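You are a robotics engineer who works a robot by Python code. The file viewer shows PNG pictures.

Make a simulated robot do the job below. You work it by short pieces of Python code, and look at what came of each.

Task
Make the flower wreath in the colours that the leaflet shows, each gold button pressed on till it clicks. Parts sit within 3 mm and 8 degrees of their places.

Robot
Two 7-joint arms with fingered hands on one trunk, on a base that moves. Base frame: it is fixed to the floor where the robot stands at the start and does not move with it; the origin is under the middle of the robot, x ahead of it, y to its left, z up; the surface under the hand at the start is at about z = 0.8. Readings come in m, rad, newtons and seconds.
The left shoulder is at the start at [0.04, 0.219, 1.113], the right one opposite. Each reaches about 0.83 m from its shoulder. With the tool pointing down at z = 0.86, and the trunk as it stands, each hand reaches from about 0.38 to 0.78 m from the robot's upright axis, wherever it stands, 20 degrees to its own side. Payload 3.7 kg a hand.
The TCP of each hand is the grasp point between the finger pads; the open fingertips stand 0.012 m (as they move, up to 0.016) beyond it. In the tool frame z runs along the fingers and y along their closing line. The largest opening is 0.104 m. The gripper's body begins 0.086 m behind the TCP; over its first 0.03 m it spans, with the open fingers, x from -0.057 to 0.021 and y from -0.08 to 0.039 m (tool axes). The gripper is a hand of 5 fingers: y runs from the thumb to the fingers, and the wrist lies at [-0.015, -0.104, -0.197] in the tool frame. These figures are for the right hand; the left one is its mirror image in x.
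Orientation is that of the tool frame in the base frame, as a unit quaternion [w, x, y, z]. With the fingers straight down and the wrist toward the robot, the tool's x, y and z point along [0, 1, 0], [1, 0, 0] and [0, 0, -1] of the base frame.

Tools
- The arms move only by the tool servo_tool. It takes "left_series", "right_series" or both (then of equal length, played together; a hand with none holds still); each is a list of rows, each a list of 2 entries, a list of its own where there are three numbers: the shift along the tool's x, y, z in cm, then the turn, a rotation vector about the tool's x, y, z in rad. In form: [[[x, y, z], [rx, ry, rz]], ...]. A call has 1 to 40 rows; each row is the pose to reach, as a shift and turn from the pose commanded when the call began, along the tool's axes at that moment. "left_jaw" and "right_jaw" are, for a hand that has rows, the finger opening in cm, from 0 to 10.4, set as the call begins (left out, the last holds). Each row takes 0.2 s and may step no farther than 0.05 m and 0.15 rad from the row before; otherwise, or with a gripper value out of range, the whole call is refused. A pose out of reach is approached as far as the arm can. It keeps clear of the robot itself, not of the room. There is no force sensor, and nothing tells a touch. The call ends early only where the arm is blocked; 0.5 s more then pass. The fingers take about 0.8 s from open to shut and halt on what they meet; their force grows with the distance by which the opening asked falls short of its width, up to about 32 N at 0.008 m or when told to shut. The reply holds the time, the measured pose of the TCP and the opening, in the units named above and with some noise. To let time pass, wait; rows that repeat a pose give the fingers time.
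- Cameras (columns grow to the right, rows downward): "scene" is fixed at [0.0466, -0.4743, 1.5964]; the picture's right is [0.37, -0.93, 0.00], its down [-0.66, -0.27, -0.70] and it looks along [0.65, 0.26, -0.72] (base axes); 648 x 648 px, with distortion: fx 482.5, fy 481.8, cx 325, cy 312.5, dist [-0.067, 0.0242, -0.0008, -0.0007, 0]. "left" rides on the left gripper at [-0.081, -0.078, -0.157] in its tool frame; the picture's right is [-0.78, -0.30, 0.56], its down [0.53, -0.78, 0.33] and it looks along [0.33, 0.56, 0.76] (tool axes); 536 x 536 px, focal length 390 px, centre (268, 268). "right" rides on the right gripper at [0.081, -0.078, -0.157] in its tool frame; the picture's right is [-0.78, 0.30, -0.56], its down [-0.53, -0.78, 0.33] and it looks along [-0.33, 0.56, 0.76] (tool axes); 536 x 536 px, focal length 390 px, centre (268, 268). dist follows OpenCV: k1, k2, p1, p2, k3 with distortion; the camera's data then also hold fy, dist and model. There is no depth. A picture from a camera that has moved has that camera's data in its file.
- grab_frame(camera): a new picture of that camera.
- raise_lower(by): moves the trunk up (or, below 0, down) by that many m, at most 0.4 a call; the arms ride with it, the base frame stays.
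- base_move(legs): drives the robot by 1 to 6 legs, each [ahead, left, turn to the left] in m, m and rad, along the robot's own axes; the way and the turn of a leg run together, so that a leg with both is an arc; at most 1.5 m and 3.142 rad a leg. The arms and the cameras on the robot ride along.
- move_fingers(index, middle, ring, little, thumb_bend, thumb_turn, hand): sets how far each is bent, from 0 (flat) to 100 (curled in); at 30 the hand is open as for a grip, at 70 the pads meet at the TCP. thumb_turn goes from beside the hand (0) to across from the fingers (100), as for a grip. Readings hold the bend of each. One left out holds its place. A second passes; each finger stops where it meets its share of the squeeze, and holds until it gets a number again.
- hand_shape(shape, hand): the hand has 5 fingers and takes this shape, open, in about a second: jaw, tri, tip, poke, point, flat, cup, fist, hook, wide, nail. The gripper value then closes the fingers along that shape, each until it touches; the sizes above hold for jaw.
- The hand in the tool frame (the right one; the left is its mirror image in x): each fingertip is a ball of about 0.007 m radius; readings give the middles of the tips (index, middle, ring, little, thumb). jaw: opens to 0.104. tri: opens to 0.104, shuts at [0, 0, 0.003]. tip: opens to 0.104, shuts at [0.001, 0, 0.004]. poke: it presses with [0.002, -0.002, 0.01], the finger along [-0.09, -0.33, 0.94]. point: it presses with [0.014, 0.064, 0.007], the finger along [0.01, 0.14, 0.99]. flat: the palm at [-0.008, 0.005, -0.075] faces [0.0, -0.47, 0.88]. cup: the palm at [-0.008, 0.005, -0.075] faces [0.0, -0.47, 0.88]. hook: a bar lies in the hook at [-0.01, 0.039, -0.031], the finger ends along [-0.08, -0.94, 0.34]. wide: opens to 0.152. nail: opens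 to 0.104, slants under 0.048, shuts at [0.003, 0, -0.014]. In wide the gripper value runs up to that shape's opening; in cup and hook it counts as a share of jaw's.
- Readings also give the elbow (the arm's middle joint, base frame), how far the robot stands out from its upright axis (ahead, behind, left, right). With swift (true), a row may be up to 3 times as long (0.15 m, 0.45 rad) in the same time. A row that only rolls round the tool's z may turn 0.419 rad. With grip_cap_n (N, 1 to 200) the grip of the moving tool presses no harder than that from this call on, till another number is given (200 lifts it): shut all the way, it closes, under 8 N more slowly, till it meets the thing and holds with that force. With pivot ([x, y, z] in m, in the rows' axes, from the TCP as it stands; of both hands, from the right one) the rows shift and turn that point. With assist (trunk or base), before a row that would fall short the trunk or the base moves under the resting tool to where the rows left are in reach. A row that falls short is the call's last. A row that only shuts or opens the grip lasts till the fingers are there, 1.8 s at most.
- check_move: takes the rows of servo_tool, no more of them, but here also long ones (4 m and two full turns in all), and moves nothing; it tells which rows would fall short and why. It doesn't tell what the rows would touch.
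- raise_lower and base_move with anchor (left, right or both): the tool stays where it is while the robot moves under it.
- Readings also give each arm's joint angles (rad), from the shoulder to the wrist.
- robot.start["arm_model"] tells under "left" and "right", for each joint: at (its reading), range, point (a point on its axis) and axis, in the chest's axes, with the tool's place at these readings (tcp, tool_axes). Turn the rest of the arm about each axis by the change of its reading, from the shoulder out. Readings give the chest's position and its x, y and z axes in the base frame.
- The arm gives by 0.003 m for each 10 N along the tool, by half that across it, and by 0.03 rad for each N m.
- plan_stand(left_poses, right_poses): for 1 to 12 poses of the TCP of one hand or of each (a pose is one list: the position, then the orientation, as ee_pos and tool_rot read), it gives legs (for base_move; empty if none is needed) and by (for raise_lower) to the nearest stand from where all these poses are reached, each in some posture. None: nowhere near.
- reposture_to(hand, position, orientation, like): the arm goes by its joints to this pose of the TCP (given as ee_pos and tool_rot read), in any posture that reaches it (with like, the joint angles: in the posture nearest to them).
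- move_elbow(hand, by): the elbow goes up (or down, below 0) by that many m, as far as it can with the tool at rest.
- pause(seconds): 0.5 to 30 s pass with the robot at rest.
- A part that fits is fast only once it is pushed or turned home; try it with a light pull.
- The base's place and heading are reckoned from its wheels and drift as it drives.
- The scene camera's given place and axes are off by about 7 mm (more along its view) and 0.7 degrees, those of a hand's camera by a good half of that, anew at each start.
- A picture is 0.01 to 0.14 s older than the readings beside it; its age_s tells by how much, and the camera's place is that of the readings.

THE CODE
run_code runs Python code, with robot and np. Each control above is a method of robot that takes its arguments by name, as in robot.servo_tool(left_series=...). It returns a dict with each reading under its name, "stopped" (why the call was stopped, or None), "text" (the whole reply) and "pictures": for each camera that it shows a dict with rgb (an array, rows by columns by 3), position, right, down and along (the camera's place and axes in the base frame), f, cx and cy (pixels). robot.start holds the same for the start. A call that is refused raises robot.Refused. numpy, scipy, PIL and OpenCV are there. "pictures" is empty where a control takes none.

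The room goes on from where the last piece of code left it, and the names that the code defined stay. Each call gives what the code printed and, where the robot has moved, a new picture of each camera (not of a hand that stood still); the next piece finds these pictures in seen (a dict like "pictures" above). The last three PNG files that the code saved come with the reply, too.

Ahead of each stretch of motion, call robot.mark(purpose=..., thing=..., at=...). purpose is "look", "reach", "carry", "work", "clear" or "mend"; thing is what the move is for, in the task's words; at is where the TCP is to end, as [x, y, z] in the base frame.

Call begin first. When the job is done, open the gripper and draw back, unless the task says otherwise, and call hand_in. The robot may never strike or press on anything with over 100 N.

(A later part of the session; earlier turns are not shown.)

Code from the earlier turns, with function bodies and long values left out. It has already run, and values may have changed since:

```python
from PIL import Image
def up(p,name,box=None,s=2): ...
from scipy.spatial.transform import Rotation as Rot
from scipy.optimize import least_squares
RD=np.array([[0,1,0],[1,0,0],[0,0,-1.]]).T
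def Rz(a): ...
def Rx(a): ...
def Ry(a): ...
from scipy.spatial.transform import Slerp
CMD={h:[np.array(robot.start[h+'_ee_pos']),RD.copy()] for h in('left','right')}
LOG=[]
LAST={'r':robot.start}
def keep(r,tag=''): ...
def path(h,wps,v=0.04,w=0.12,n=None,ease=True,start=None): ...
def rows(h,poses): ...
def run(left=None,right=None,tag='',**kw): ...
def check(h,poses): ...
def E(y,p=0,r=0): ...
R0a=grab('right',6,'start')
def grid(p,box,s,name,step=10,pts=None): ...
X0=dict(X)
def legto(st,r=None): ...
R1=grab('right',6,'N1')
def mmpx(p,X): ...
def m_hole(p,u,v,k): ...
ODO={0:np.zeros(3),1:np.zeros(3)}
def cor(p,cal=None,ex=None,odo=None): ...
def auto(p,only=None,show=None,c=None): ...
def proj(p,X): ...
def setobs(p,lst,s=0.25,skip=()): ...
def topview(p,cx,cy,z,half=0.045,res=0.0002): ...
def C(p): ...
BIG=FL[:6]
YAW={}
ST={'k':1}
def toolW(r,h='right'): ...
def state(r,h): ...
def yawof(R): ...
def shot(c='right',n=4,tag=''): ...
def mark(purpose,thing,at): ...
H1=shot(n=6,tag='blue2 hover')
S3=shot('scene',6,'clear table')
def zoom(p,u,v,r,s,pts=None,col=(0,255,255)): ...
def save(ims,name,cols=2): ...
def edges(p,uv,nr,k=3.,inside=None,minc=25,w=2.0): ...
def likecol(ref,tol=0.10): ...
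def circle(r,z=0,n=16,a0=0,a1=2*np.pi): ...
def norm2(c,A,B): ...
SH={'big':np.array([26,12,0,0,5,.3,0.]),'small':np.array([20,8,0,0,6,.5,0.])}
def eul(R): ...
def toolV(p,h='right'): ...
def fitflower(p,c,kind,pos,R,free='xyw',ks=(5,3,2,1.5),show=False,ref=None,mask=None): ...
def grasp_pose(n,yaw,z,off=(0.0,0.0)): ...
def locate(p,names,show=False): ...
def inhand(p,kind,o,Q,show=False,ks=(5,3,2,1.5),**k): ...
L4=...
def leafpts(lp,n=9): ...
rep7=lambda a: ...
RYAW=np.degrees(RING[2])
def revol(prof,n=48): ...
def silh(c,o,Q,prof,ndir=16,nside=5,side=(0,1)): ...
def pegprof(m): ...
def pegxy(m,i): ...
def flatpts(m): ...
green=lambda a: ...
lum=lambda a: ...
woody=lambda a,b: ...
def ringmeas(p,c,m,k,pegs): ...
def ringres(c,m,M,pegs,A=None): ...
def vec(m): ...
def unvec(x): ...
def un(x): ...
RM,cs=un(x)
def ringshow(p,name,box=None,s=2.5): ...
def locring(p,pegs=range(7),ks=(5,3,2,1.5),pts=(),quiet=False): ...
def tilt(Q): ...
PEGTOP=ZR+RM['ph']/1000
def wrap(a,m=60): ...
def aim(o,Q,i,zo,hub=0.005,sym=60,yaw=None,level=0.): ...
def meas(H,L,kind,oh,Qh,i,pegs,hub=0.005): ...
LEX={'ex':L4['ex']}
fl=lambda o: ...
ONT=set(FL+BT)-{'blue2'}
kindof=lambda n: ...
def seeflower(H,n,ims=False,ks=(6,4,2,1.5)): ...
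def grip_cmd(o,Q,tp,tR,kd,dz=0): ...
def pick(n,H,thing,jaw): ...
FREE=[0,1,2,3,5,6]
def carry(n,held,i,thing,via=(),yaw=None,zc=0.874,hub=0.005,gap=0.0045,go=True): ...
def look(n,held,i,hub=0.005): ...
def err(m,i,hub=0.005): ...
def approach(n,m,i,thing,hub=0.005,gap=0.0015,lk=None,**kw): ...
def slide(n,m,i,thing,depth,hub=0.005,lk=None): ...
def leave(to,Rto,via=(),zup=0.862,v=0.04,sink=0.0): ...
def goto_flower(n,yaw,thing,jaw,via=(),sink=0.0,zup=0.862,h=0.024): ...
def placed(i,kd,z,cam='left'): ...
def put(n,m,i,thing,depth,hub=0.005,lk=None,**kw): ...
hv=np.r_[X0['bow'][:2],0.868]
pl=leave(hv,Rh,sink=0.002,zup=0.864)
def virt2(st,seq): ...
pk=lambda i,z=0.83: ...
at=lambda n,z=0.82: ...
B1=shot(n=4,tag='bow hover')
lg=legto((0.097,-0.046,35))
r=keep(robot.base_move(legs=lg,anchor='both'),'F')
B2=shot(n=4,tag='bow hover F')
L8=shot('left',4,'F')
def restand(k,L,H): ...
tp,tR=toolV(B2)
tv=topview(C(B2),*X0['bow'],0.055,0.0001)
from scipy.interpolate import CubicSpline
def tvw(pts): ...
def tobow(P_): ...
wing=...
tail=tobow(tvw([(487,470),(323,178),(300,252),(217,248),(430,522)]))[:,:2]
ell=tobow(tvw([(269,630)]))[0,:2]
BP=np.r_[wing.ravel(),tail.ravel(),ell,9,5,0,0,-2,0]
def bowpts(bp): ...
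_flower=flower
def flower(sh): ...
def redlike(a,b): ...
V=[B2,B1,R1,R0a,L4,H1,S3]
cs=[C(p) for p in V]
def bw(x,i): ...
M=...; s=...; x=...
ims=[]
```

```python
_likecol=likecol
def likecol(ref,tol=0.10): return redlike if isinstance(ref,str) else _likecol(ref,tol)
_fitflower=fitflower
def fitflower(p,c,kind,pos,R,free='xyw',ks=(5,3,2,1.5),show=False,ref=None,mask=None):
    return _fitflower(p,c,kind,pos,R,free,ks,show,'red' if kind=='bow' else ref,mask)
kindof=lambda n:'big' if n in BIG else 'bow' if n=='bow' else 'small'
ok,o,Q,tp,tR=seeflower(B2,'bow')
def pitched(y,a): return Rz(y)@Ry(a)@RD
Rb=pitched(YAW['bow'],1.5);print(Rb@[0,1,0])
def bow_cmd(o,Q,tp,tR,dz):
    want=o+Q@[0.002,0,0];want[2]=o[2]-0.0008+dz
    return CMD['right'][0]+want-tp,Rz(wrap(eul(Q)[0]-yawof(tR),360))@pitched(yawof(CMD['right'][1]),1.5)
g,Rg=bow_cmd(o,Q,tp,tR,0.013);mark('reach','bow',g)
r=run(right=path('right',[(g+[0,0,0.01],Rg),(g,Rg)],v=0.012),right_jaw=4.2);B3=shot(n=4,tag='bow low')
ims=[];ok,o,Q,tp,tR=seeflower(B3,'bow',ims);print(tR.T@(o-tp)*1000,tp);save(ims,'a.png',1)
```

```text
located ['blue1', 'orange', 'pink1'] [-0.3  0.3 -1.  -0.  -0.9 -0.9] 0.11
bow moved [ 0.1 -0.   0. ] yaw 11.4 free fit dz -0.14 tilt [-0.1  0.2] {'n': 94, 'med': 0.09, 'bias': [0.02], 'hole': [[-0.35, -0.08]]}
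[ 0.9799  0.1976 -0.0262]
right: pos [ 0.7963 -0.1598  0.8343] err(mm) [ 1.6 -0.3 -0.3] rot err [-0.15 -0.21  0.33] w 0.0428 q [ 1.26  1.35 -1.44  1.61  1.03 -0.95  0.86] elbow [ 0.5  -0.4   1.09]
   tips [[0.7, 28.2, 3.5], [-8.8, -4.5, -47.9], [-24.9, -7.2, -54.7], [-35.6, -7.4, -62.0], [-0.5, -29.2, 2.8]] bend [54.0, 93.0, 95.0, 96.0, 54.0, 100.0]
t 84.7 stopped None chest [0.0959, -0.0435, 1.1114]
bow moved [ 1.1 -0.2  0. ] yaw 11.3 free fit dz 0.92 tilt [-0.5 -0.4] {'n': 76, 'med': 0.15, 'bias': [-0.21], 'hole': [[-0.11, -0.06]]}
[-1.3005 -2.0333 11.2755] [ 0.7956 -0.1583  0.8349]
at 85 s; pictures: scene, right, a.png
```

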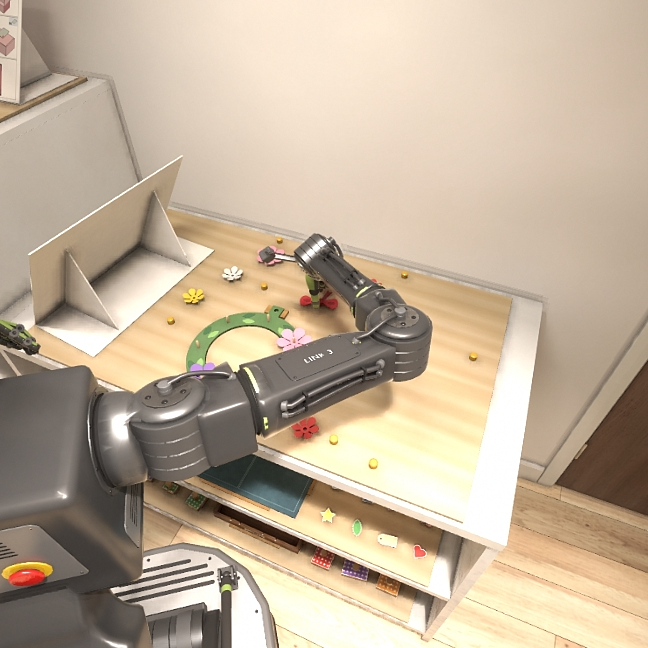

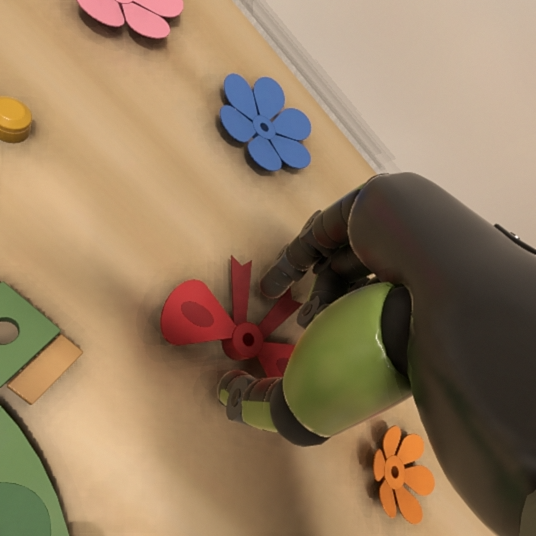

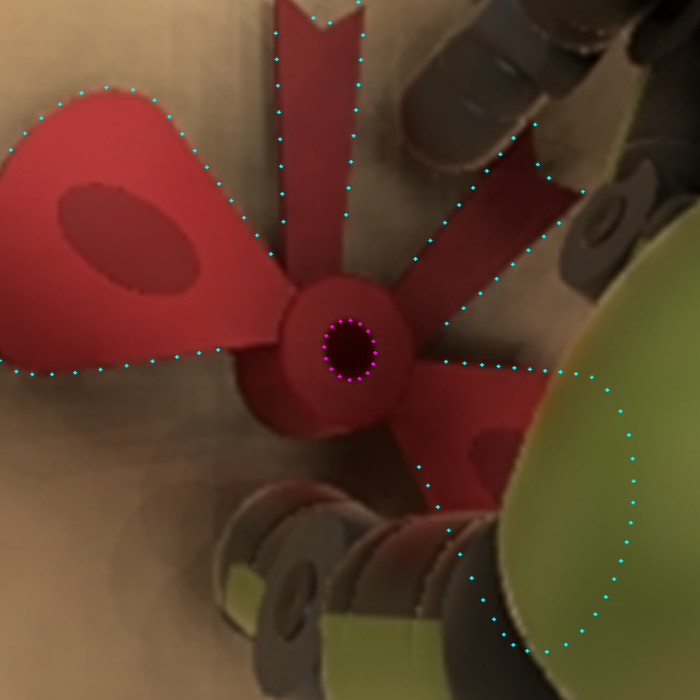

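```python
g,Rg=bow_cmd(o,Q,tp,tR,-0.0005);Rg=CMD['right'][1];mark('reach','bow',g)
r=run(right=[(g+[0,0,0.008],Rg),(g+[0,0,0.003],Rg),(g,Rg)]);B4=shot(n=3,tag='bow down')
ims=[];ok,o,Q,tp,tR=seeflower(B4,'bow',ims);oh=tR.T@(o-tp);print(oh*1000,tp)
if ok and abs(oh[0])<0.002 and oh[2]<0.0003:
    g=CMD['right'][0]+CMD['right'][1]@[oh[0],0,0]
    r=run(right=[(g,Rg)]*5,right_jaw=1.6,grip_cap_n=2);B5=shot(n=3,tag='bow shut')
    oh,Qh,info=inhand(B5,'bow',oh,tR.T@Q,ims,ks=(8,5,3,2,1.5));print(oh*1000,eul(RD@Qh),tilt(tR@Qh),info)
save(ims,'a.png',2)
```

```text
right: pos [ 0.7942 -0.1597  0.8228] err(mm) [-0.5  1.2  0.7] rot err [-0.15 -0.21  0.16] w 0.0428 q [ 1.24  1.35 -1.45  1.61  1.01 -0.92  0.88] elbow [ 0.5  -0.4   1.08]
   tips [[0.7, 28.2, 3.5], [-8.8, -4.5, -47.9], [-24.9, -7.2, -54.7], [-35.6, -7.4, -62.0], [-0.5, -29.2, 2.8]] bend [54.0, 93.0, 95.0, 96.0, 54.0, 100.0]
t 85.6 stopped None chest [0.0959, -0.0435, 1.1114]
bow moved [-0.5 -0.3  0. ] yaw 11.4 free fit dz 0.48 tilt [-0.2 -0.5] {'n': 65, 'med': 0.13, 'bias': [-0.25], 'hole': [[-0.03, -0.18]]}
[-0.6194 -1.4649  0.5996] [ 0.7945 -0.1595  0.824 ]
at 86 s; pictures: scene, right, a.png
```

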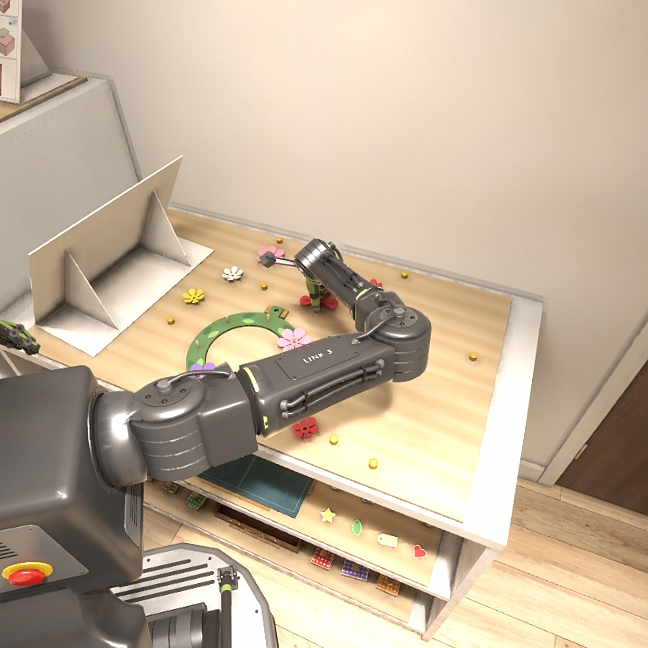

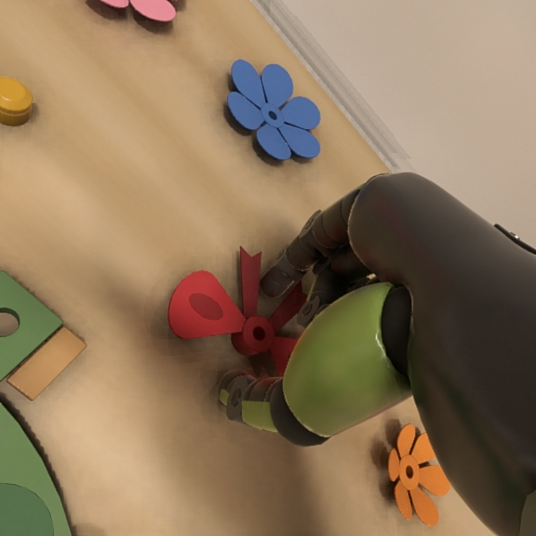

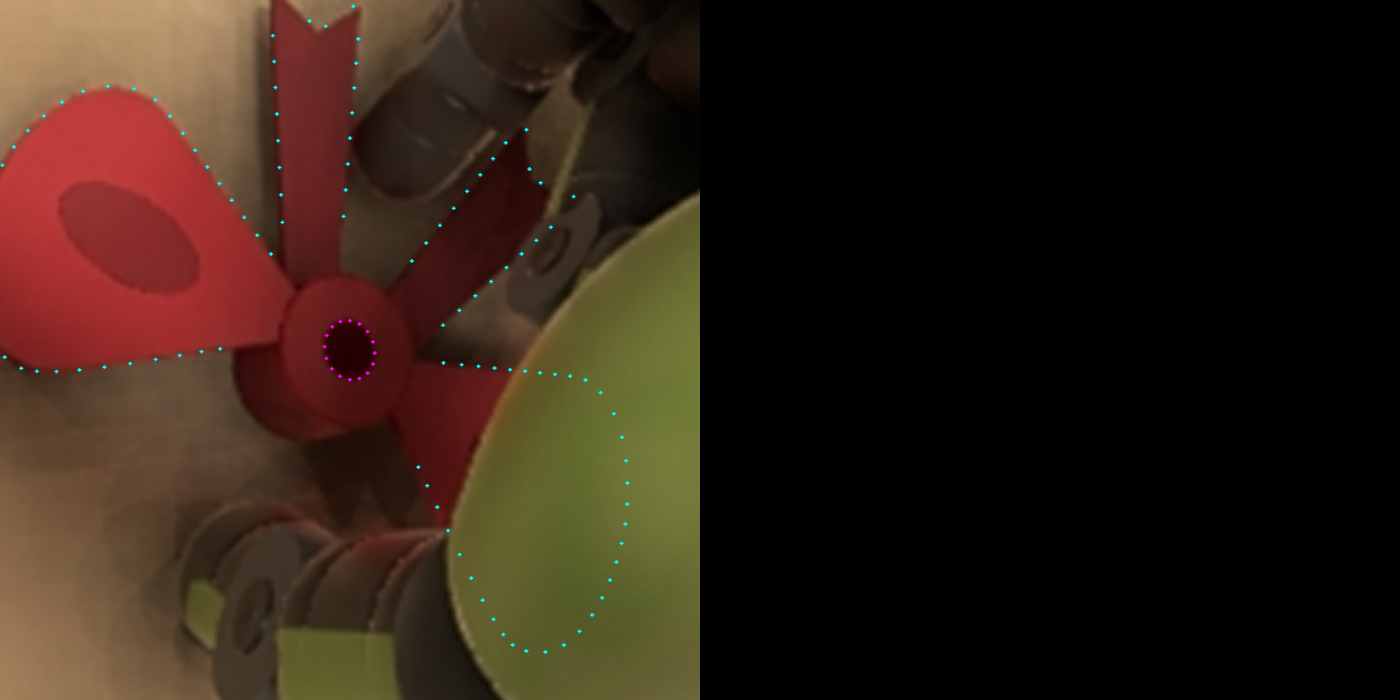

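```python
g=CMD['right'][0]+CMD['right'][1]@[oh[0],0,0]+[0,0,-0.0018];mark('reach','bow',g)
r=run(right=[(g,Rg)]*5,right_jaw=1.6,grip_cap_n=2);B5=shot(n=3,tag='bow shut');ims=[]
oh,Qh,info=inhand(B5,'bow',oh,tR.T@Q,ims,ks=(8,5,3,2,1.5));print(oh*1000,eul(RD@Qh),tilt(tR@Qh),info,toolV(B5)[0])
save(ims,'a.png',1)
```

```text
right: pos [ 0.7932 -0.1606  0.8215] err(mm) [-1.5  0.9  1.2] rot err [-0.15 -0.21  0.33] w 0.0222 q [ 1.23  1.35 -1.45  1.6   1.01 -0.92  0.88] elbow [ 0.5  -0.4   1.08]
   tips [[1.3, 16.1, 3.3], [-9.4, -4.5, -50.7], [-24.6, -7.0, -58.8], [-35.4, -8.1, -64.9], [-0.1, -17.2, 3.7]] bend [63.0, 95.0, 97.0, 98.0, 62.0, 100.0]
t 86.9 stopped None chest [0.0958, -0.0435, 1.1114]
[ 0.5463 -2.1303 -1.9704] [ 2.  -0.4 -0.2] [0.8 0.5] {'n': 66, 'med': 0.14, 'bias': [-0.29], 'hole': [None]} [ 0.7947 -0.1597  0.8219]
at 87 s; pictures: scene, right, a.png
```

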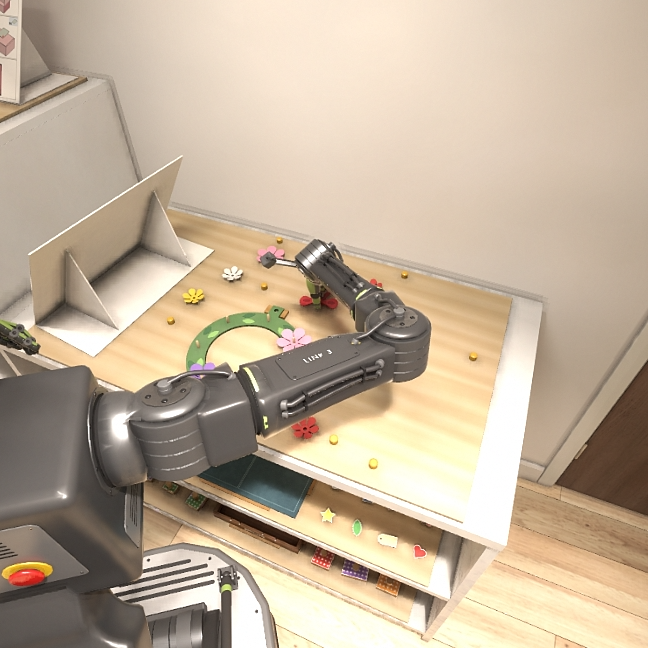

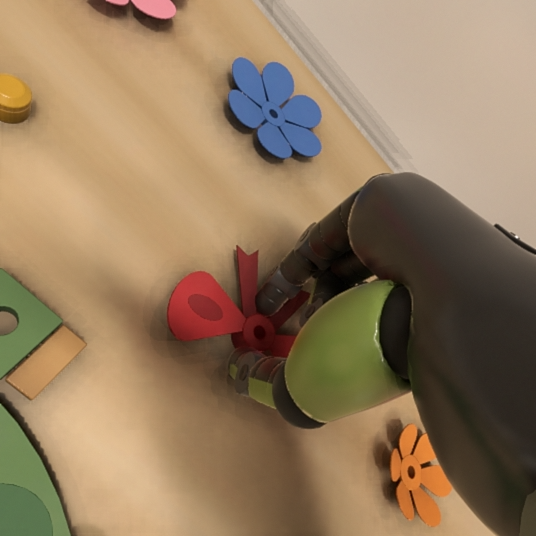

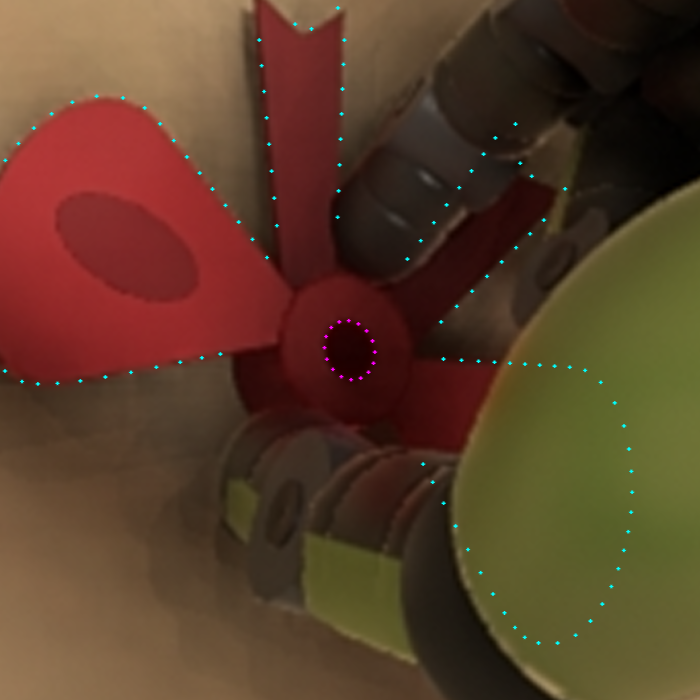

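```python
g=CMD['right'][0]+[0,0,0.014];mark('carry','bow',g)
r=run(right=path('right',[(g,None)],v=0.005));B6=shot(n=3,tag='bow lifted');ims=[]
oh,Qh,info=inhand(B6,'bow',oh,Qh,ims,ks=(8,5,3,2,1.5));print(oh*1000,eul(RD@Qh),tilt(tR@Qh),info,toolV(B6)[0])
save(ims,'a.png',1)
```

```text
right: pos [ 0.7949 -0.1626  0.8349] err(mm) [ 0.1 -1.1  0.6] rot err [-0.15 -0.21  0.33] w 0.0187 q [ 1.25  1.36 -1.43  1.62  1.03 -0.95  0.86] elbow [ 0.5  -0.4   1.09]
   tips [[0.1, 16.9, 4.1], [-8.0, -3.7, -50.7], [-24.6, -7.0, -58.8], [-35.4, -8.1, -64.9], [-0.1, -16.1, 3.2]] bend [62.0, 96.0, 97.0, 98.0, 63.0, 100.0]
t 88.0 stopped None chest [0.0958, -0.0435, 1.1114]
[ 0.3253 -1.225  -0.3225] [ 2.   2.  -0.2] [3.1 1.1] {'n': 66, 'med': 0.14, 'bias': [-0.12], 'hole': [None]} [ 0.7952 -0.1606  0.8358]
at 88 s; pictures: scene, right, a.png
```

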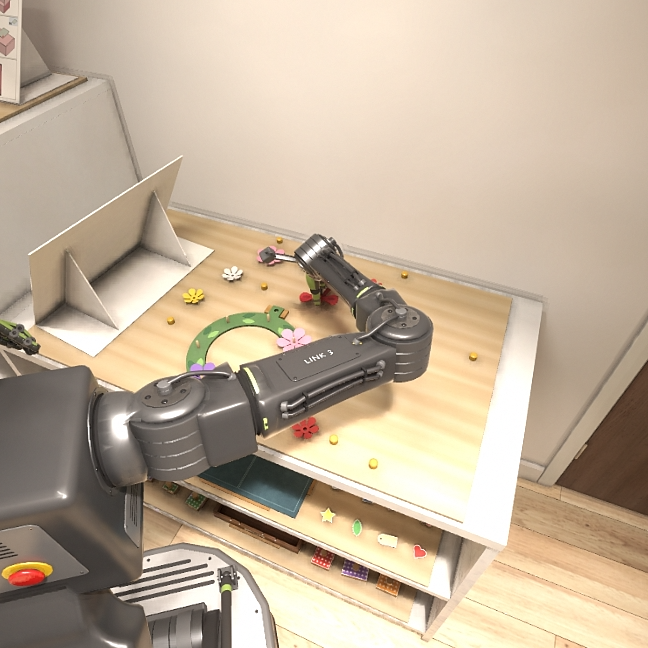

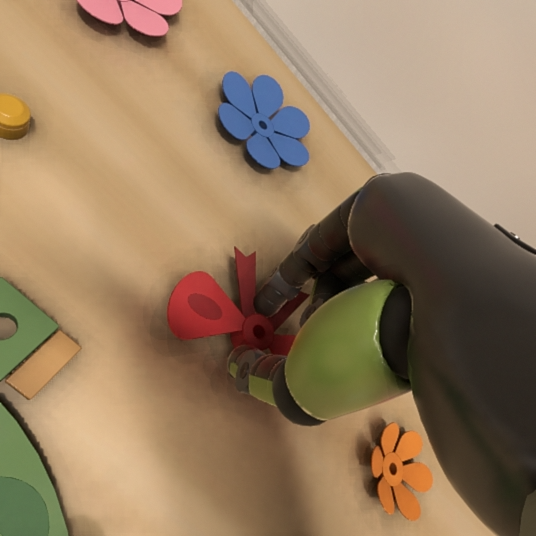

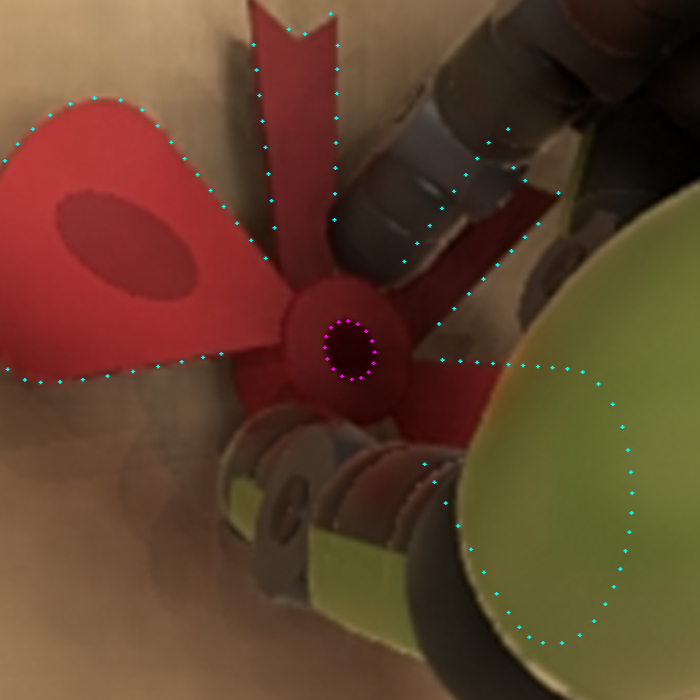

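```python
B7=shot(n=3,tag='bow lifted b');o2,Q2,info=inhand(B7,'bow',oh,Qh,ks=(3,2,1.5));print(o2*1000,eul(RD@Q2),info)
p0,R0=CMD['right'];y0=yawof(R0);y1=RYAW+180-eul(RD@Qh)[0]
ft=lambda y:pitched(y,-1.0)
mid=p0+[-0.015,0.012,0.004]
seq=[]
for t in np.linspace(0,1,13)[1:]:
    s=t*t*(3-2*t)*.4+.6*t;seq.append((p0+(mid-p0)*s,pitched(y0+(y1-y0)*s,1.5-3.0*s)))
r=robot.check_move(right_series=rows('right',seq));print(r['text'].split('\n')[0],y0,y1)
```

```text
[ 0.3355 -1.2418 -0.3482] [ 2.   2.  -0.2] {'n': 65, 'med': 0.13, 'bias': [-0.14], 'hole': [None]}
right hand would fall short: row 9, 10, 11, 12 (row 9: the arm is stretched; short by 0.001 m and 0.209 rad; no clear posture reaches the last pose from here; it does with the base 0.1 m ahead and 0.0 to the left; it does with the tool turned by [-0.035, -0.524, 0.0] rad about the base axes; with assist the robot looks for a place from which the rows are in reach) 11.378281336102312 176.48300848936267
at 88 s; pictures: scene
```

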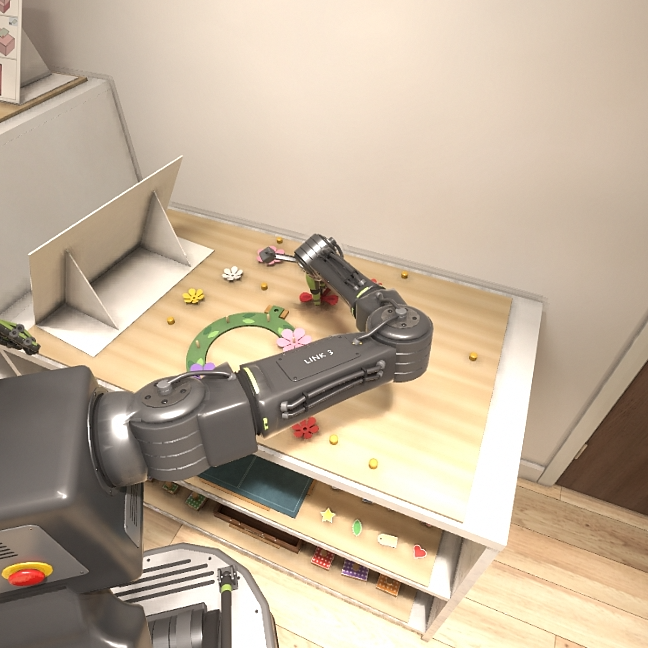

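```python
mid=p0+[-0.012,0.022,0.006]
pl=path('right',[(mid,pitched(92,0.3))],w=0.125);r=check('right',pl)
if 'every row' in r['text']:
    mark('carry','bow',mid);run(right=pl);B8=shot(n=3,tag='bow turning');ims=[]
    oh,Qh,info=inhand(B8,'bow',oh,Qh,ims,ks=(8,5,3,2,1.5));print(oh*1000,eul(RD@Qh),info);save(ims,'a.png',1)
```

```text
every row is in reach
right fingertips at the last pose, as now bent (base frame): [[0.782, -0.117, 0.837], [0.791, -0.137, 0.892], [0.808, -0.139, 0.9], [0.819, -0.138, 0.906], [0.784, -0.149, 0.838]]
right: pos [ 0.7825 -0.1401  0.8412] err(mm) [-0.3 -0.6  0.9] rot err [-0.16 -0.11  0.04] w 0.0181 q [ 1.23  1.16 -1.28  1.03  2.08 -1.25 -1.27] elbow [ 0.53 -0.35  1.07]
   tips [[-0.4, 14.9, 4.5], [-8.0, -3.7, -50.7], [-24.6, -7.0, -58.8], [-35.4, -8.1, -64.9], [-0.1, -16.1, 3.2]] bend [64.0, 96.0, 97.0, 98.0, 64.0, 100.0]
t 90.9 stopped None chest [0.0962, -0.0434, 1.1118]
[-0.0215 -0.449   1.488 ] [ 1.7  6.1 -0.5] {'n': 58, 'med': 0.18, 'bias': [0.03], 'hole': [[-0.17, 0.02]]}
at 91 s; pictures: scene, right, a.png
```

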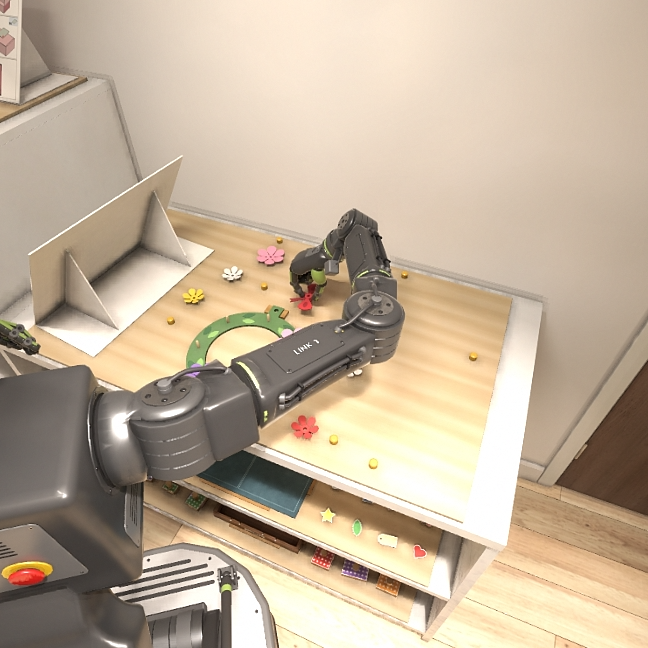

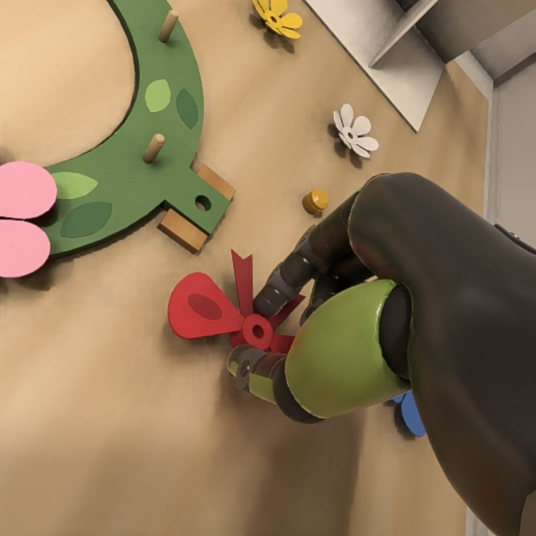

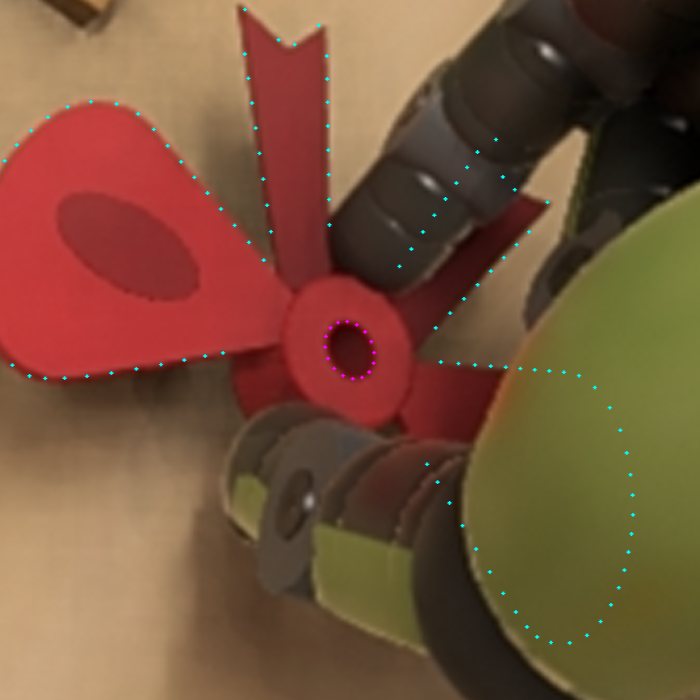

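```python
Rg=Rz(RYAW+180)@Qh.T;bot=oh-0.0103*Qh[:,2];g=np.r_[pegxy(RM,0)[:2],PEGTOP+0.0035]-Rg@bot
p0,R0=CMD['right'];sl=Slerp([0,1],Rot.from_matrix([R0,Rg]))
pl=path('right',[(np.r_[(p0*.6+g*.4)[:2],0.861],sl(.4).as_matrix()),(np.r_[(p0*.05+g*.95)[:2],0.863],sl(.95).as_matrix()),(g+[0,0,.004],Rg)],w=0.135)+[(g,Rg)]
r=check('right',pl);print(len(pl))
if 'every row' in r['text']:
    mark('carry','bow',g);run(right=pl);ONT.discard('bow')
    m=look('bow',(oh,Qh),0,0.0103)
```

```text
every row is in reach
right fingertips at the last pose, as now bent (base frame): [[0.677, -0.072, 0.854], [0.702, -0.065, 0.907], [0.706, -0.048, 0.914], [0.707, -0.037, 0.92], [0.708, -0.073, 0.852]]
13
right: pos [ 0.6913 -0.0787  0.8561] err(mm) [-0.9 -0.4 -0.1] rot err [0.18 0.1  0.04] w 0.0181 q [ 1.46  0.75 -1.6   0.77  2.08 -2.01 -2.37] elbow [ 0.57 -0.22  1.08]
   tips [[-0.2, 15.4, 2.7], [-8.0, -3.7, -50.7], [-24.6, -7.0, -58.8], [-35.4, -8.1, -64.9], [-0.1, -16.1, 3.2]] bend [64.0, 96.0, 97.0, 98.0, 64.0, 100.0]
t 94.4 stopped None chest [0.0971, -0.0434, 1.111]
right ring fit: n 121 of 147 med 0.22 ex [ 2.6  0.   1.5 -0.7  0.5 -0.2]
in hand [-0.4 -0.   2.5] {'n': 54, 'med': 0.13, 'bias': [0.1], 'hole': [[-0.98, 0.02]]}
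mono: bottom-peg [-3.81  1.83  3.89] yaw 0.0 tilt [-0.2  0.1]
left ring fit: n 308 of 360 med 0.2 ex [ 0.6 -0.3 -0.5  0.7 -2.2  1.2]
stereo: bottom-peg [-2.95  1.31  5.36] yaw 0.3 tilt [-0.5  0.1] {'n': 118, 'med': 0.23, 'bias': [-0.04, 0.23], 'hole': [[-0.46, 0.1], None]}
at 94 s; pictures: scene, right, a.png
```

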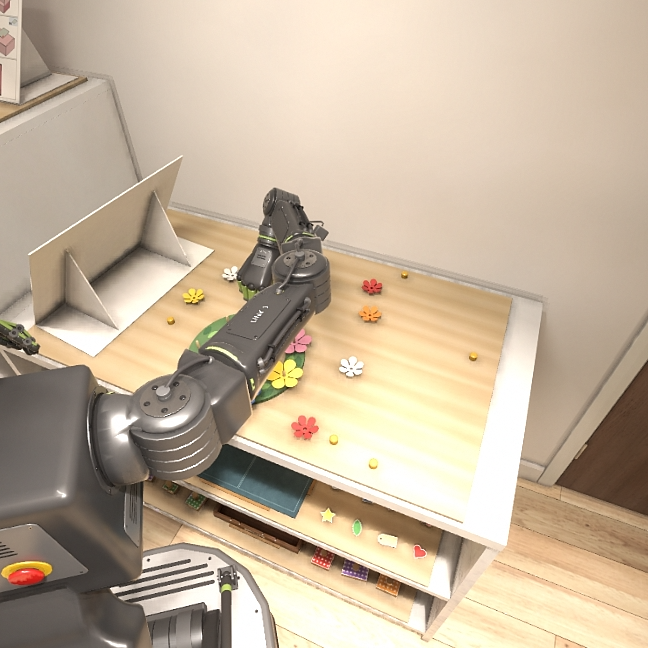

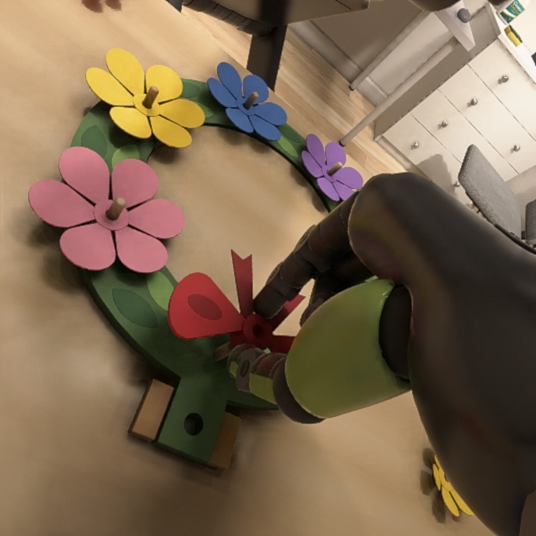

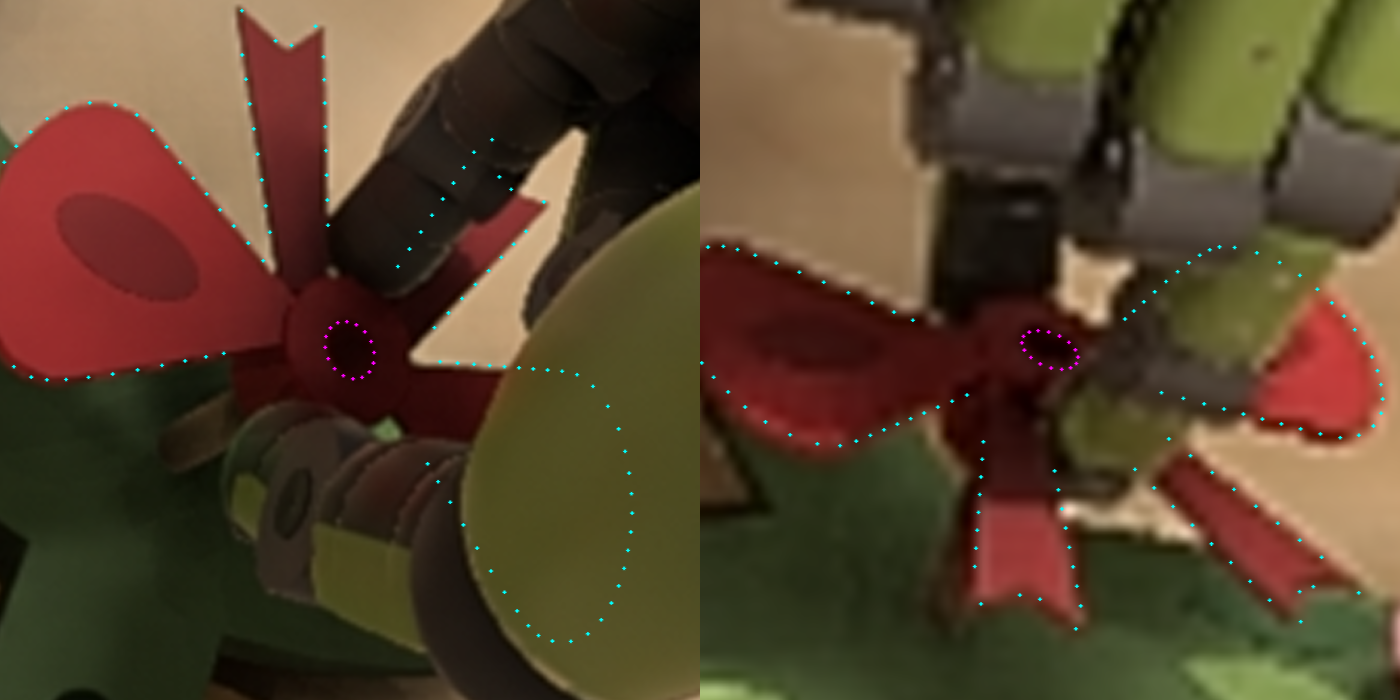

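```python
Hb,Lb=LOG[-2],LOG[-1];print(Hb['cam'],Lb['cam'])
def pegfit(p,c,i,z0=6):
    """lateral miss (px) of peg i's upper part against the model"""
    prof=[(RM['pr'],z0)]+pegprof(RM)[1:];o=pegxy(RM,i);W,N,K=silh(c,o,np.eye(3),prof);uv=proj(c,o+W@revol(prof));return uv[K>=0]
c=C(Hb);pts=[proj(c,flatpts(RM)[0])]+[pegfit(Hb,c,i,0 if i==0 else 6) for i in(0,3,4,5,6)]+[proj(c,X0['tabH']+circle(.0045)[0])]
grid(Hb,(20,40,380,480),3.5,'a.png',0,np.vstack(pts))
c=C(Lb);grid(Lb,(270,10,400,110),10,'b.png',0,np.vstack([proj(c,flatpts(RM)[0]),pegfit(Lb,c,0,0),pegfit(Lb,c,1,0)]))
```

```text
right left
at 94 s; pictures: a.png, b.png
```

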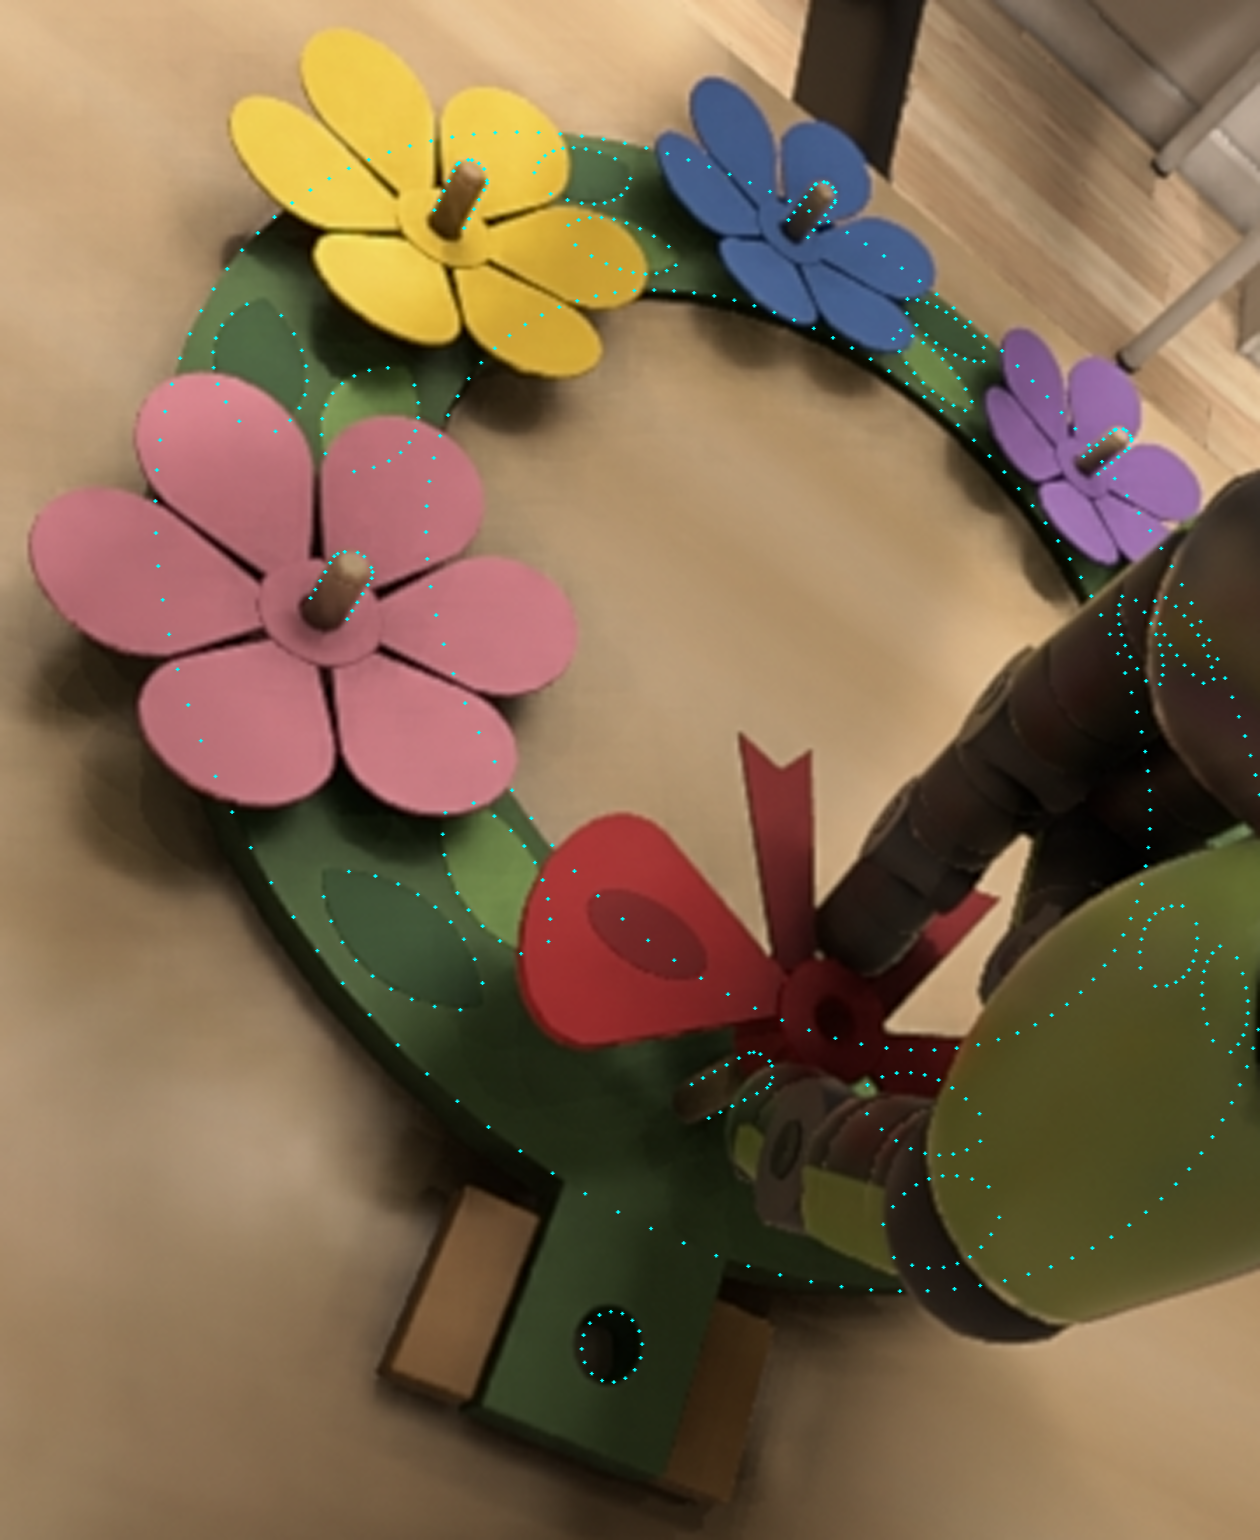

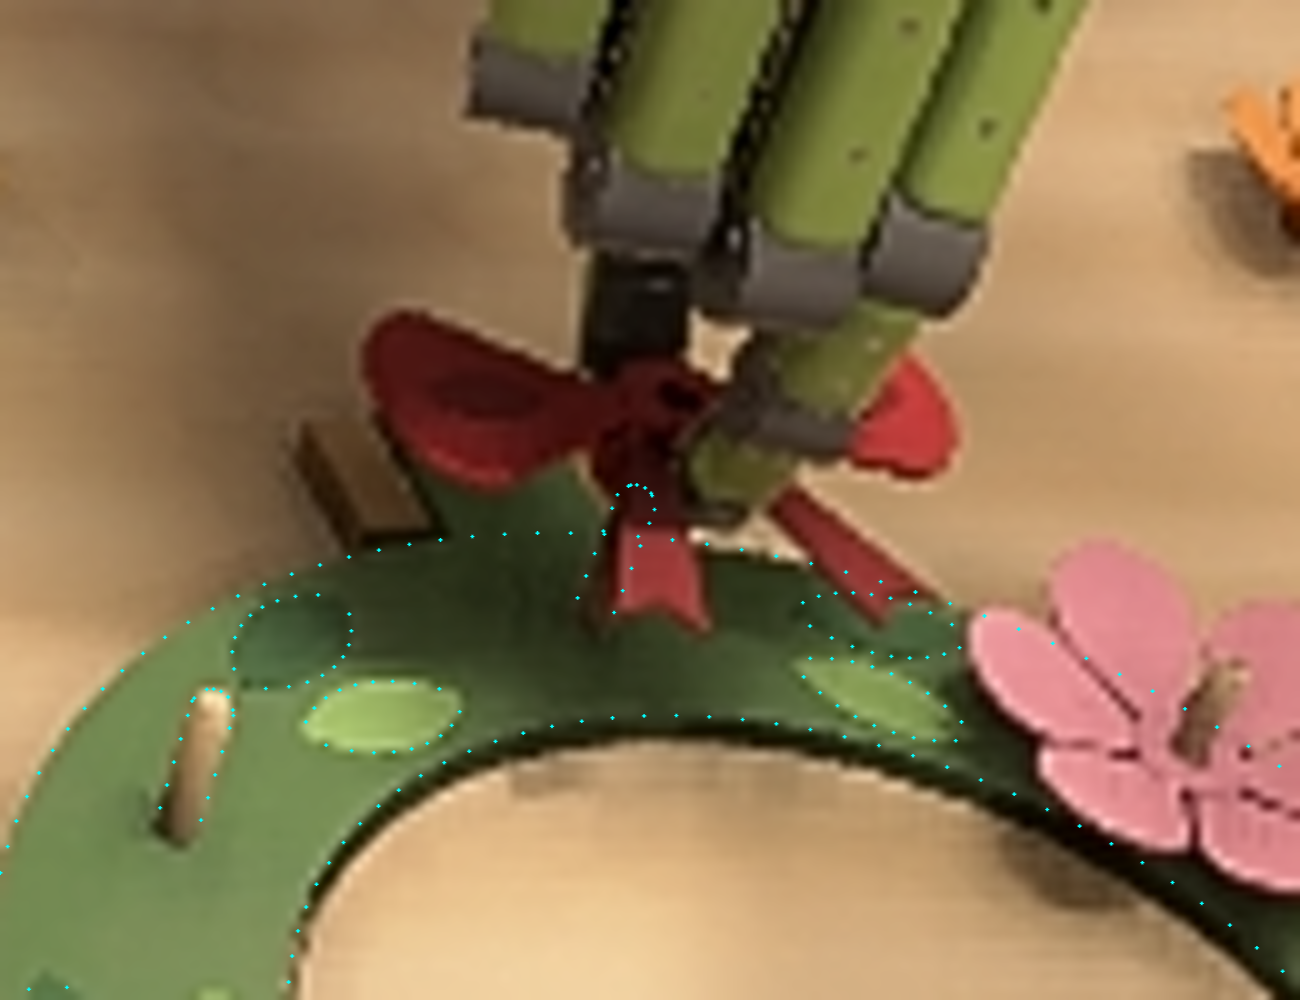

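```python
g,Rg=aim(m[0],m[1],0,PEGTOP+0.0103+0.002,0.0103,sym=360,yaw=RYAW+180)
r=check('right',[(g,Rg),(g-[0,0,0.022],Rg)])
if 'every row' in r['text']: m=approach('bow',m,0,'bow',0.0103,gap=0.002,sym=360,yaw=RYAW+180)
```

```text
every row is in reach
right fingertips at the last pose, as now bent (base frame): [[0.68, -0.073, 0.83], [0.705, -0.066, 0.881], [0.709, -0.049, 0.889], [0.711, -0.038, 0.895], [0.711, -0.075, 0.827]]
right: pos [ 0.695  -0.0801  0.8533] err(mm) [-0.2 -0.4  0.4] rot err [0.18 0.1  0.36] w 0.0181 q [ 1.45  0.74 -1.6   0.74  2.07 -2.02 -2.39] elbow [ 0.57 -0.22  1.08]
   tips [[-0.2, 15.4, 2.7], [-8.0, -3.7, -50.7], [-24.6, -7.0, -58.8], [-35.4, -8.1, -64.9], [-0.1, -16.1, 3.2]] bend [64.0, 96.0, 97.0, 98.0, 64.0, 100.0]
t 95.2 stopped None chest [0.0971, -0.0435, 1.111]
right ring fit: n 120 of 145 med 0.23 ex [ 2.3 -0.3  2.9 -2.   1.7 -1.6]
in hand [-0.3 -0.1  2.4] {'n': 54, 'med': 0.11, 'bias': [0.11], 'hole': [[-0.98, -0.02]]}
mono: bottom-peg [-0.51  0.38  0.58] yaw 0.1 tilt [-0.2  0. ]
left ring fit: n 298 of 356 med 0.19 ex [ 0.5 -0.5 -0.8  0.3 -2.1  1.7]
stereo: bottom-peg [-0.04  0.08  1.4 ] yaw 0.2 tilt [-0.4  0.1] {'n': 119, 'med': 0.18, 'bias': [0.04, 0.37], 'hole': [[-0.71, -0.03], None]}
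at 95 s; pictures: scene, right, a.png
```

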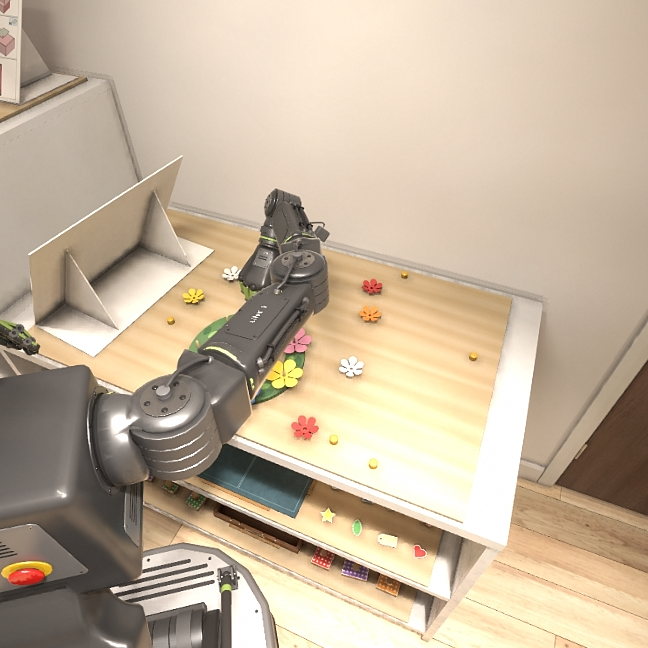

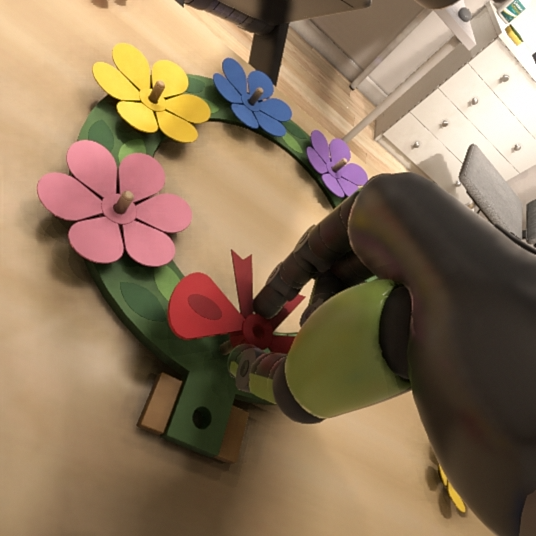

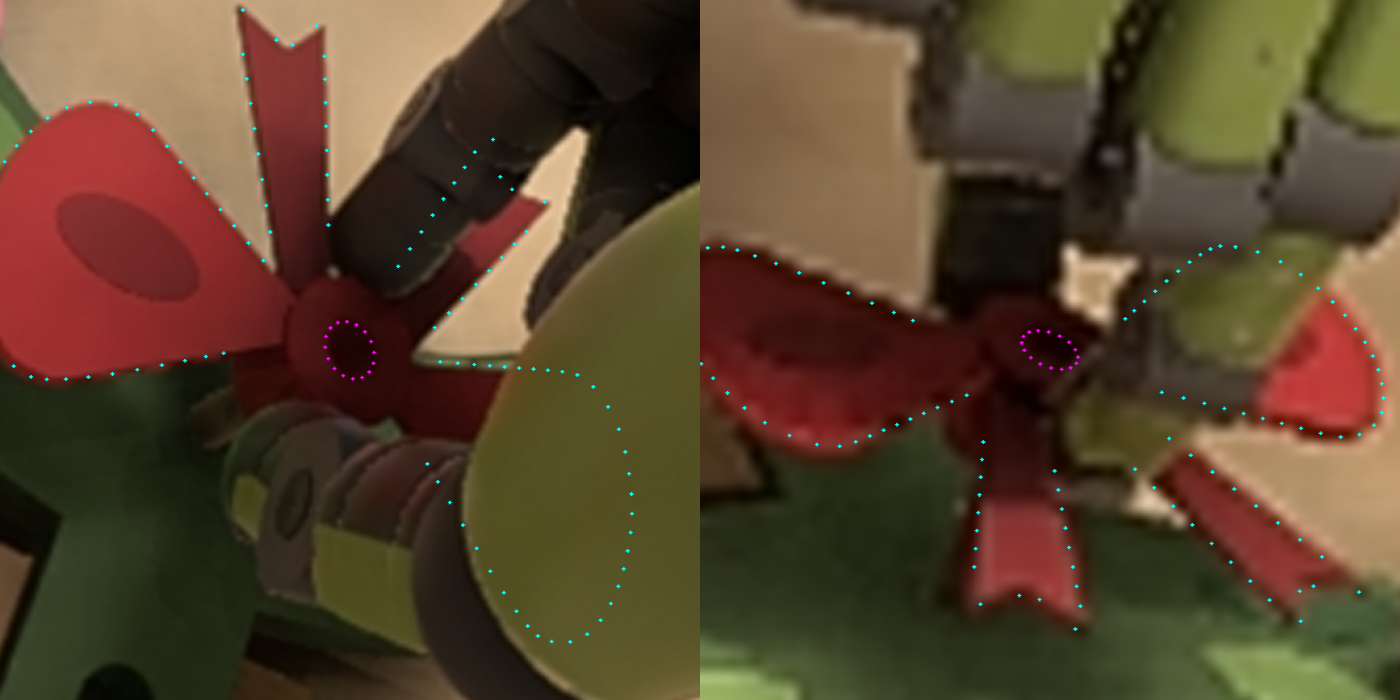

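```python
m=slide('bow',m,0,'bow',0.018,0.0103)
```

```text
right: pos [ 0.6946 -0.0787  0.8333] err(mm) [-0.6  1.1 -0.2] rot err [0.18 0.1  0.36] w 0.0181 q [ 1.41  0.72 -1.59  0.7   2.06 -1.99 -2.42] elbow [ 0.57 -0.21  1.07]
   tips [[-0.2, 15.4, 2.7], [-8.0, -3.7, -50.7], [-24.6, -7.0, -58.8], [-35.4, -8.1, -64.9], [-0.1, -16.1, 3.2]] bend [64.0, 96.0, 97.0, 98.0, 64.0, 100.0]
t 96.8 stopped None chest [0.0972, -0.0434, 1.1109]
right ring fit: n 119 of 145 med 0.22 ex [ 2.3  1.4  1.4 -1.  -0.4 -1.8]
in hand [ 0.  -0.7  1.2] {'n': 54, 'med': 0.13, 'bias': [-0.08], 'hole': [None]}
mono: bottom-peg [ -0.2   -0.21 -18.29] yaw 0.1 tilt [0.2 1. ]
left ring fit: n 284 of 335 med 0.19 ex [ 0.4 -0.4 -0.5  0.8 -1.9  1.5]
stereo: bottom-peg [ -0.16  -0.13 -18.23] yaw 0.1 tilt [-0.2  0.7] {'n': 130, 'med': 0.18, 'bias': [-0.06, 0.07], 'hole': [None, None]}
at 97 s; pictures: scene, right, a.png
```

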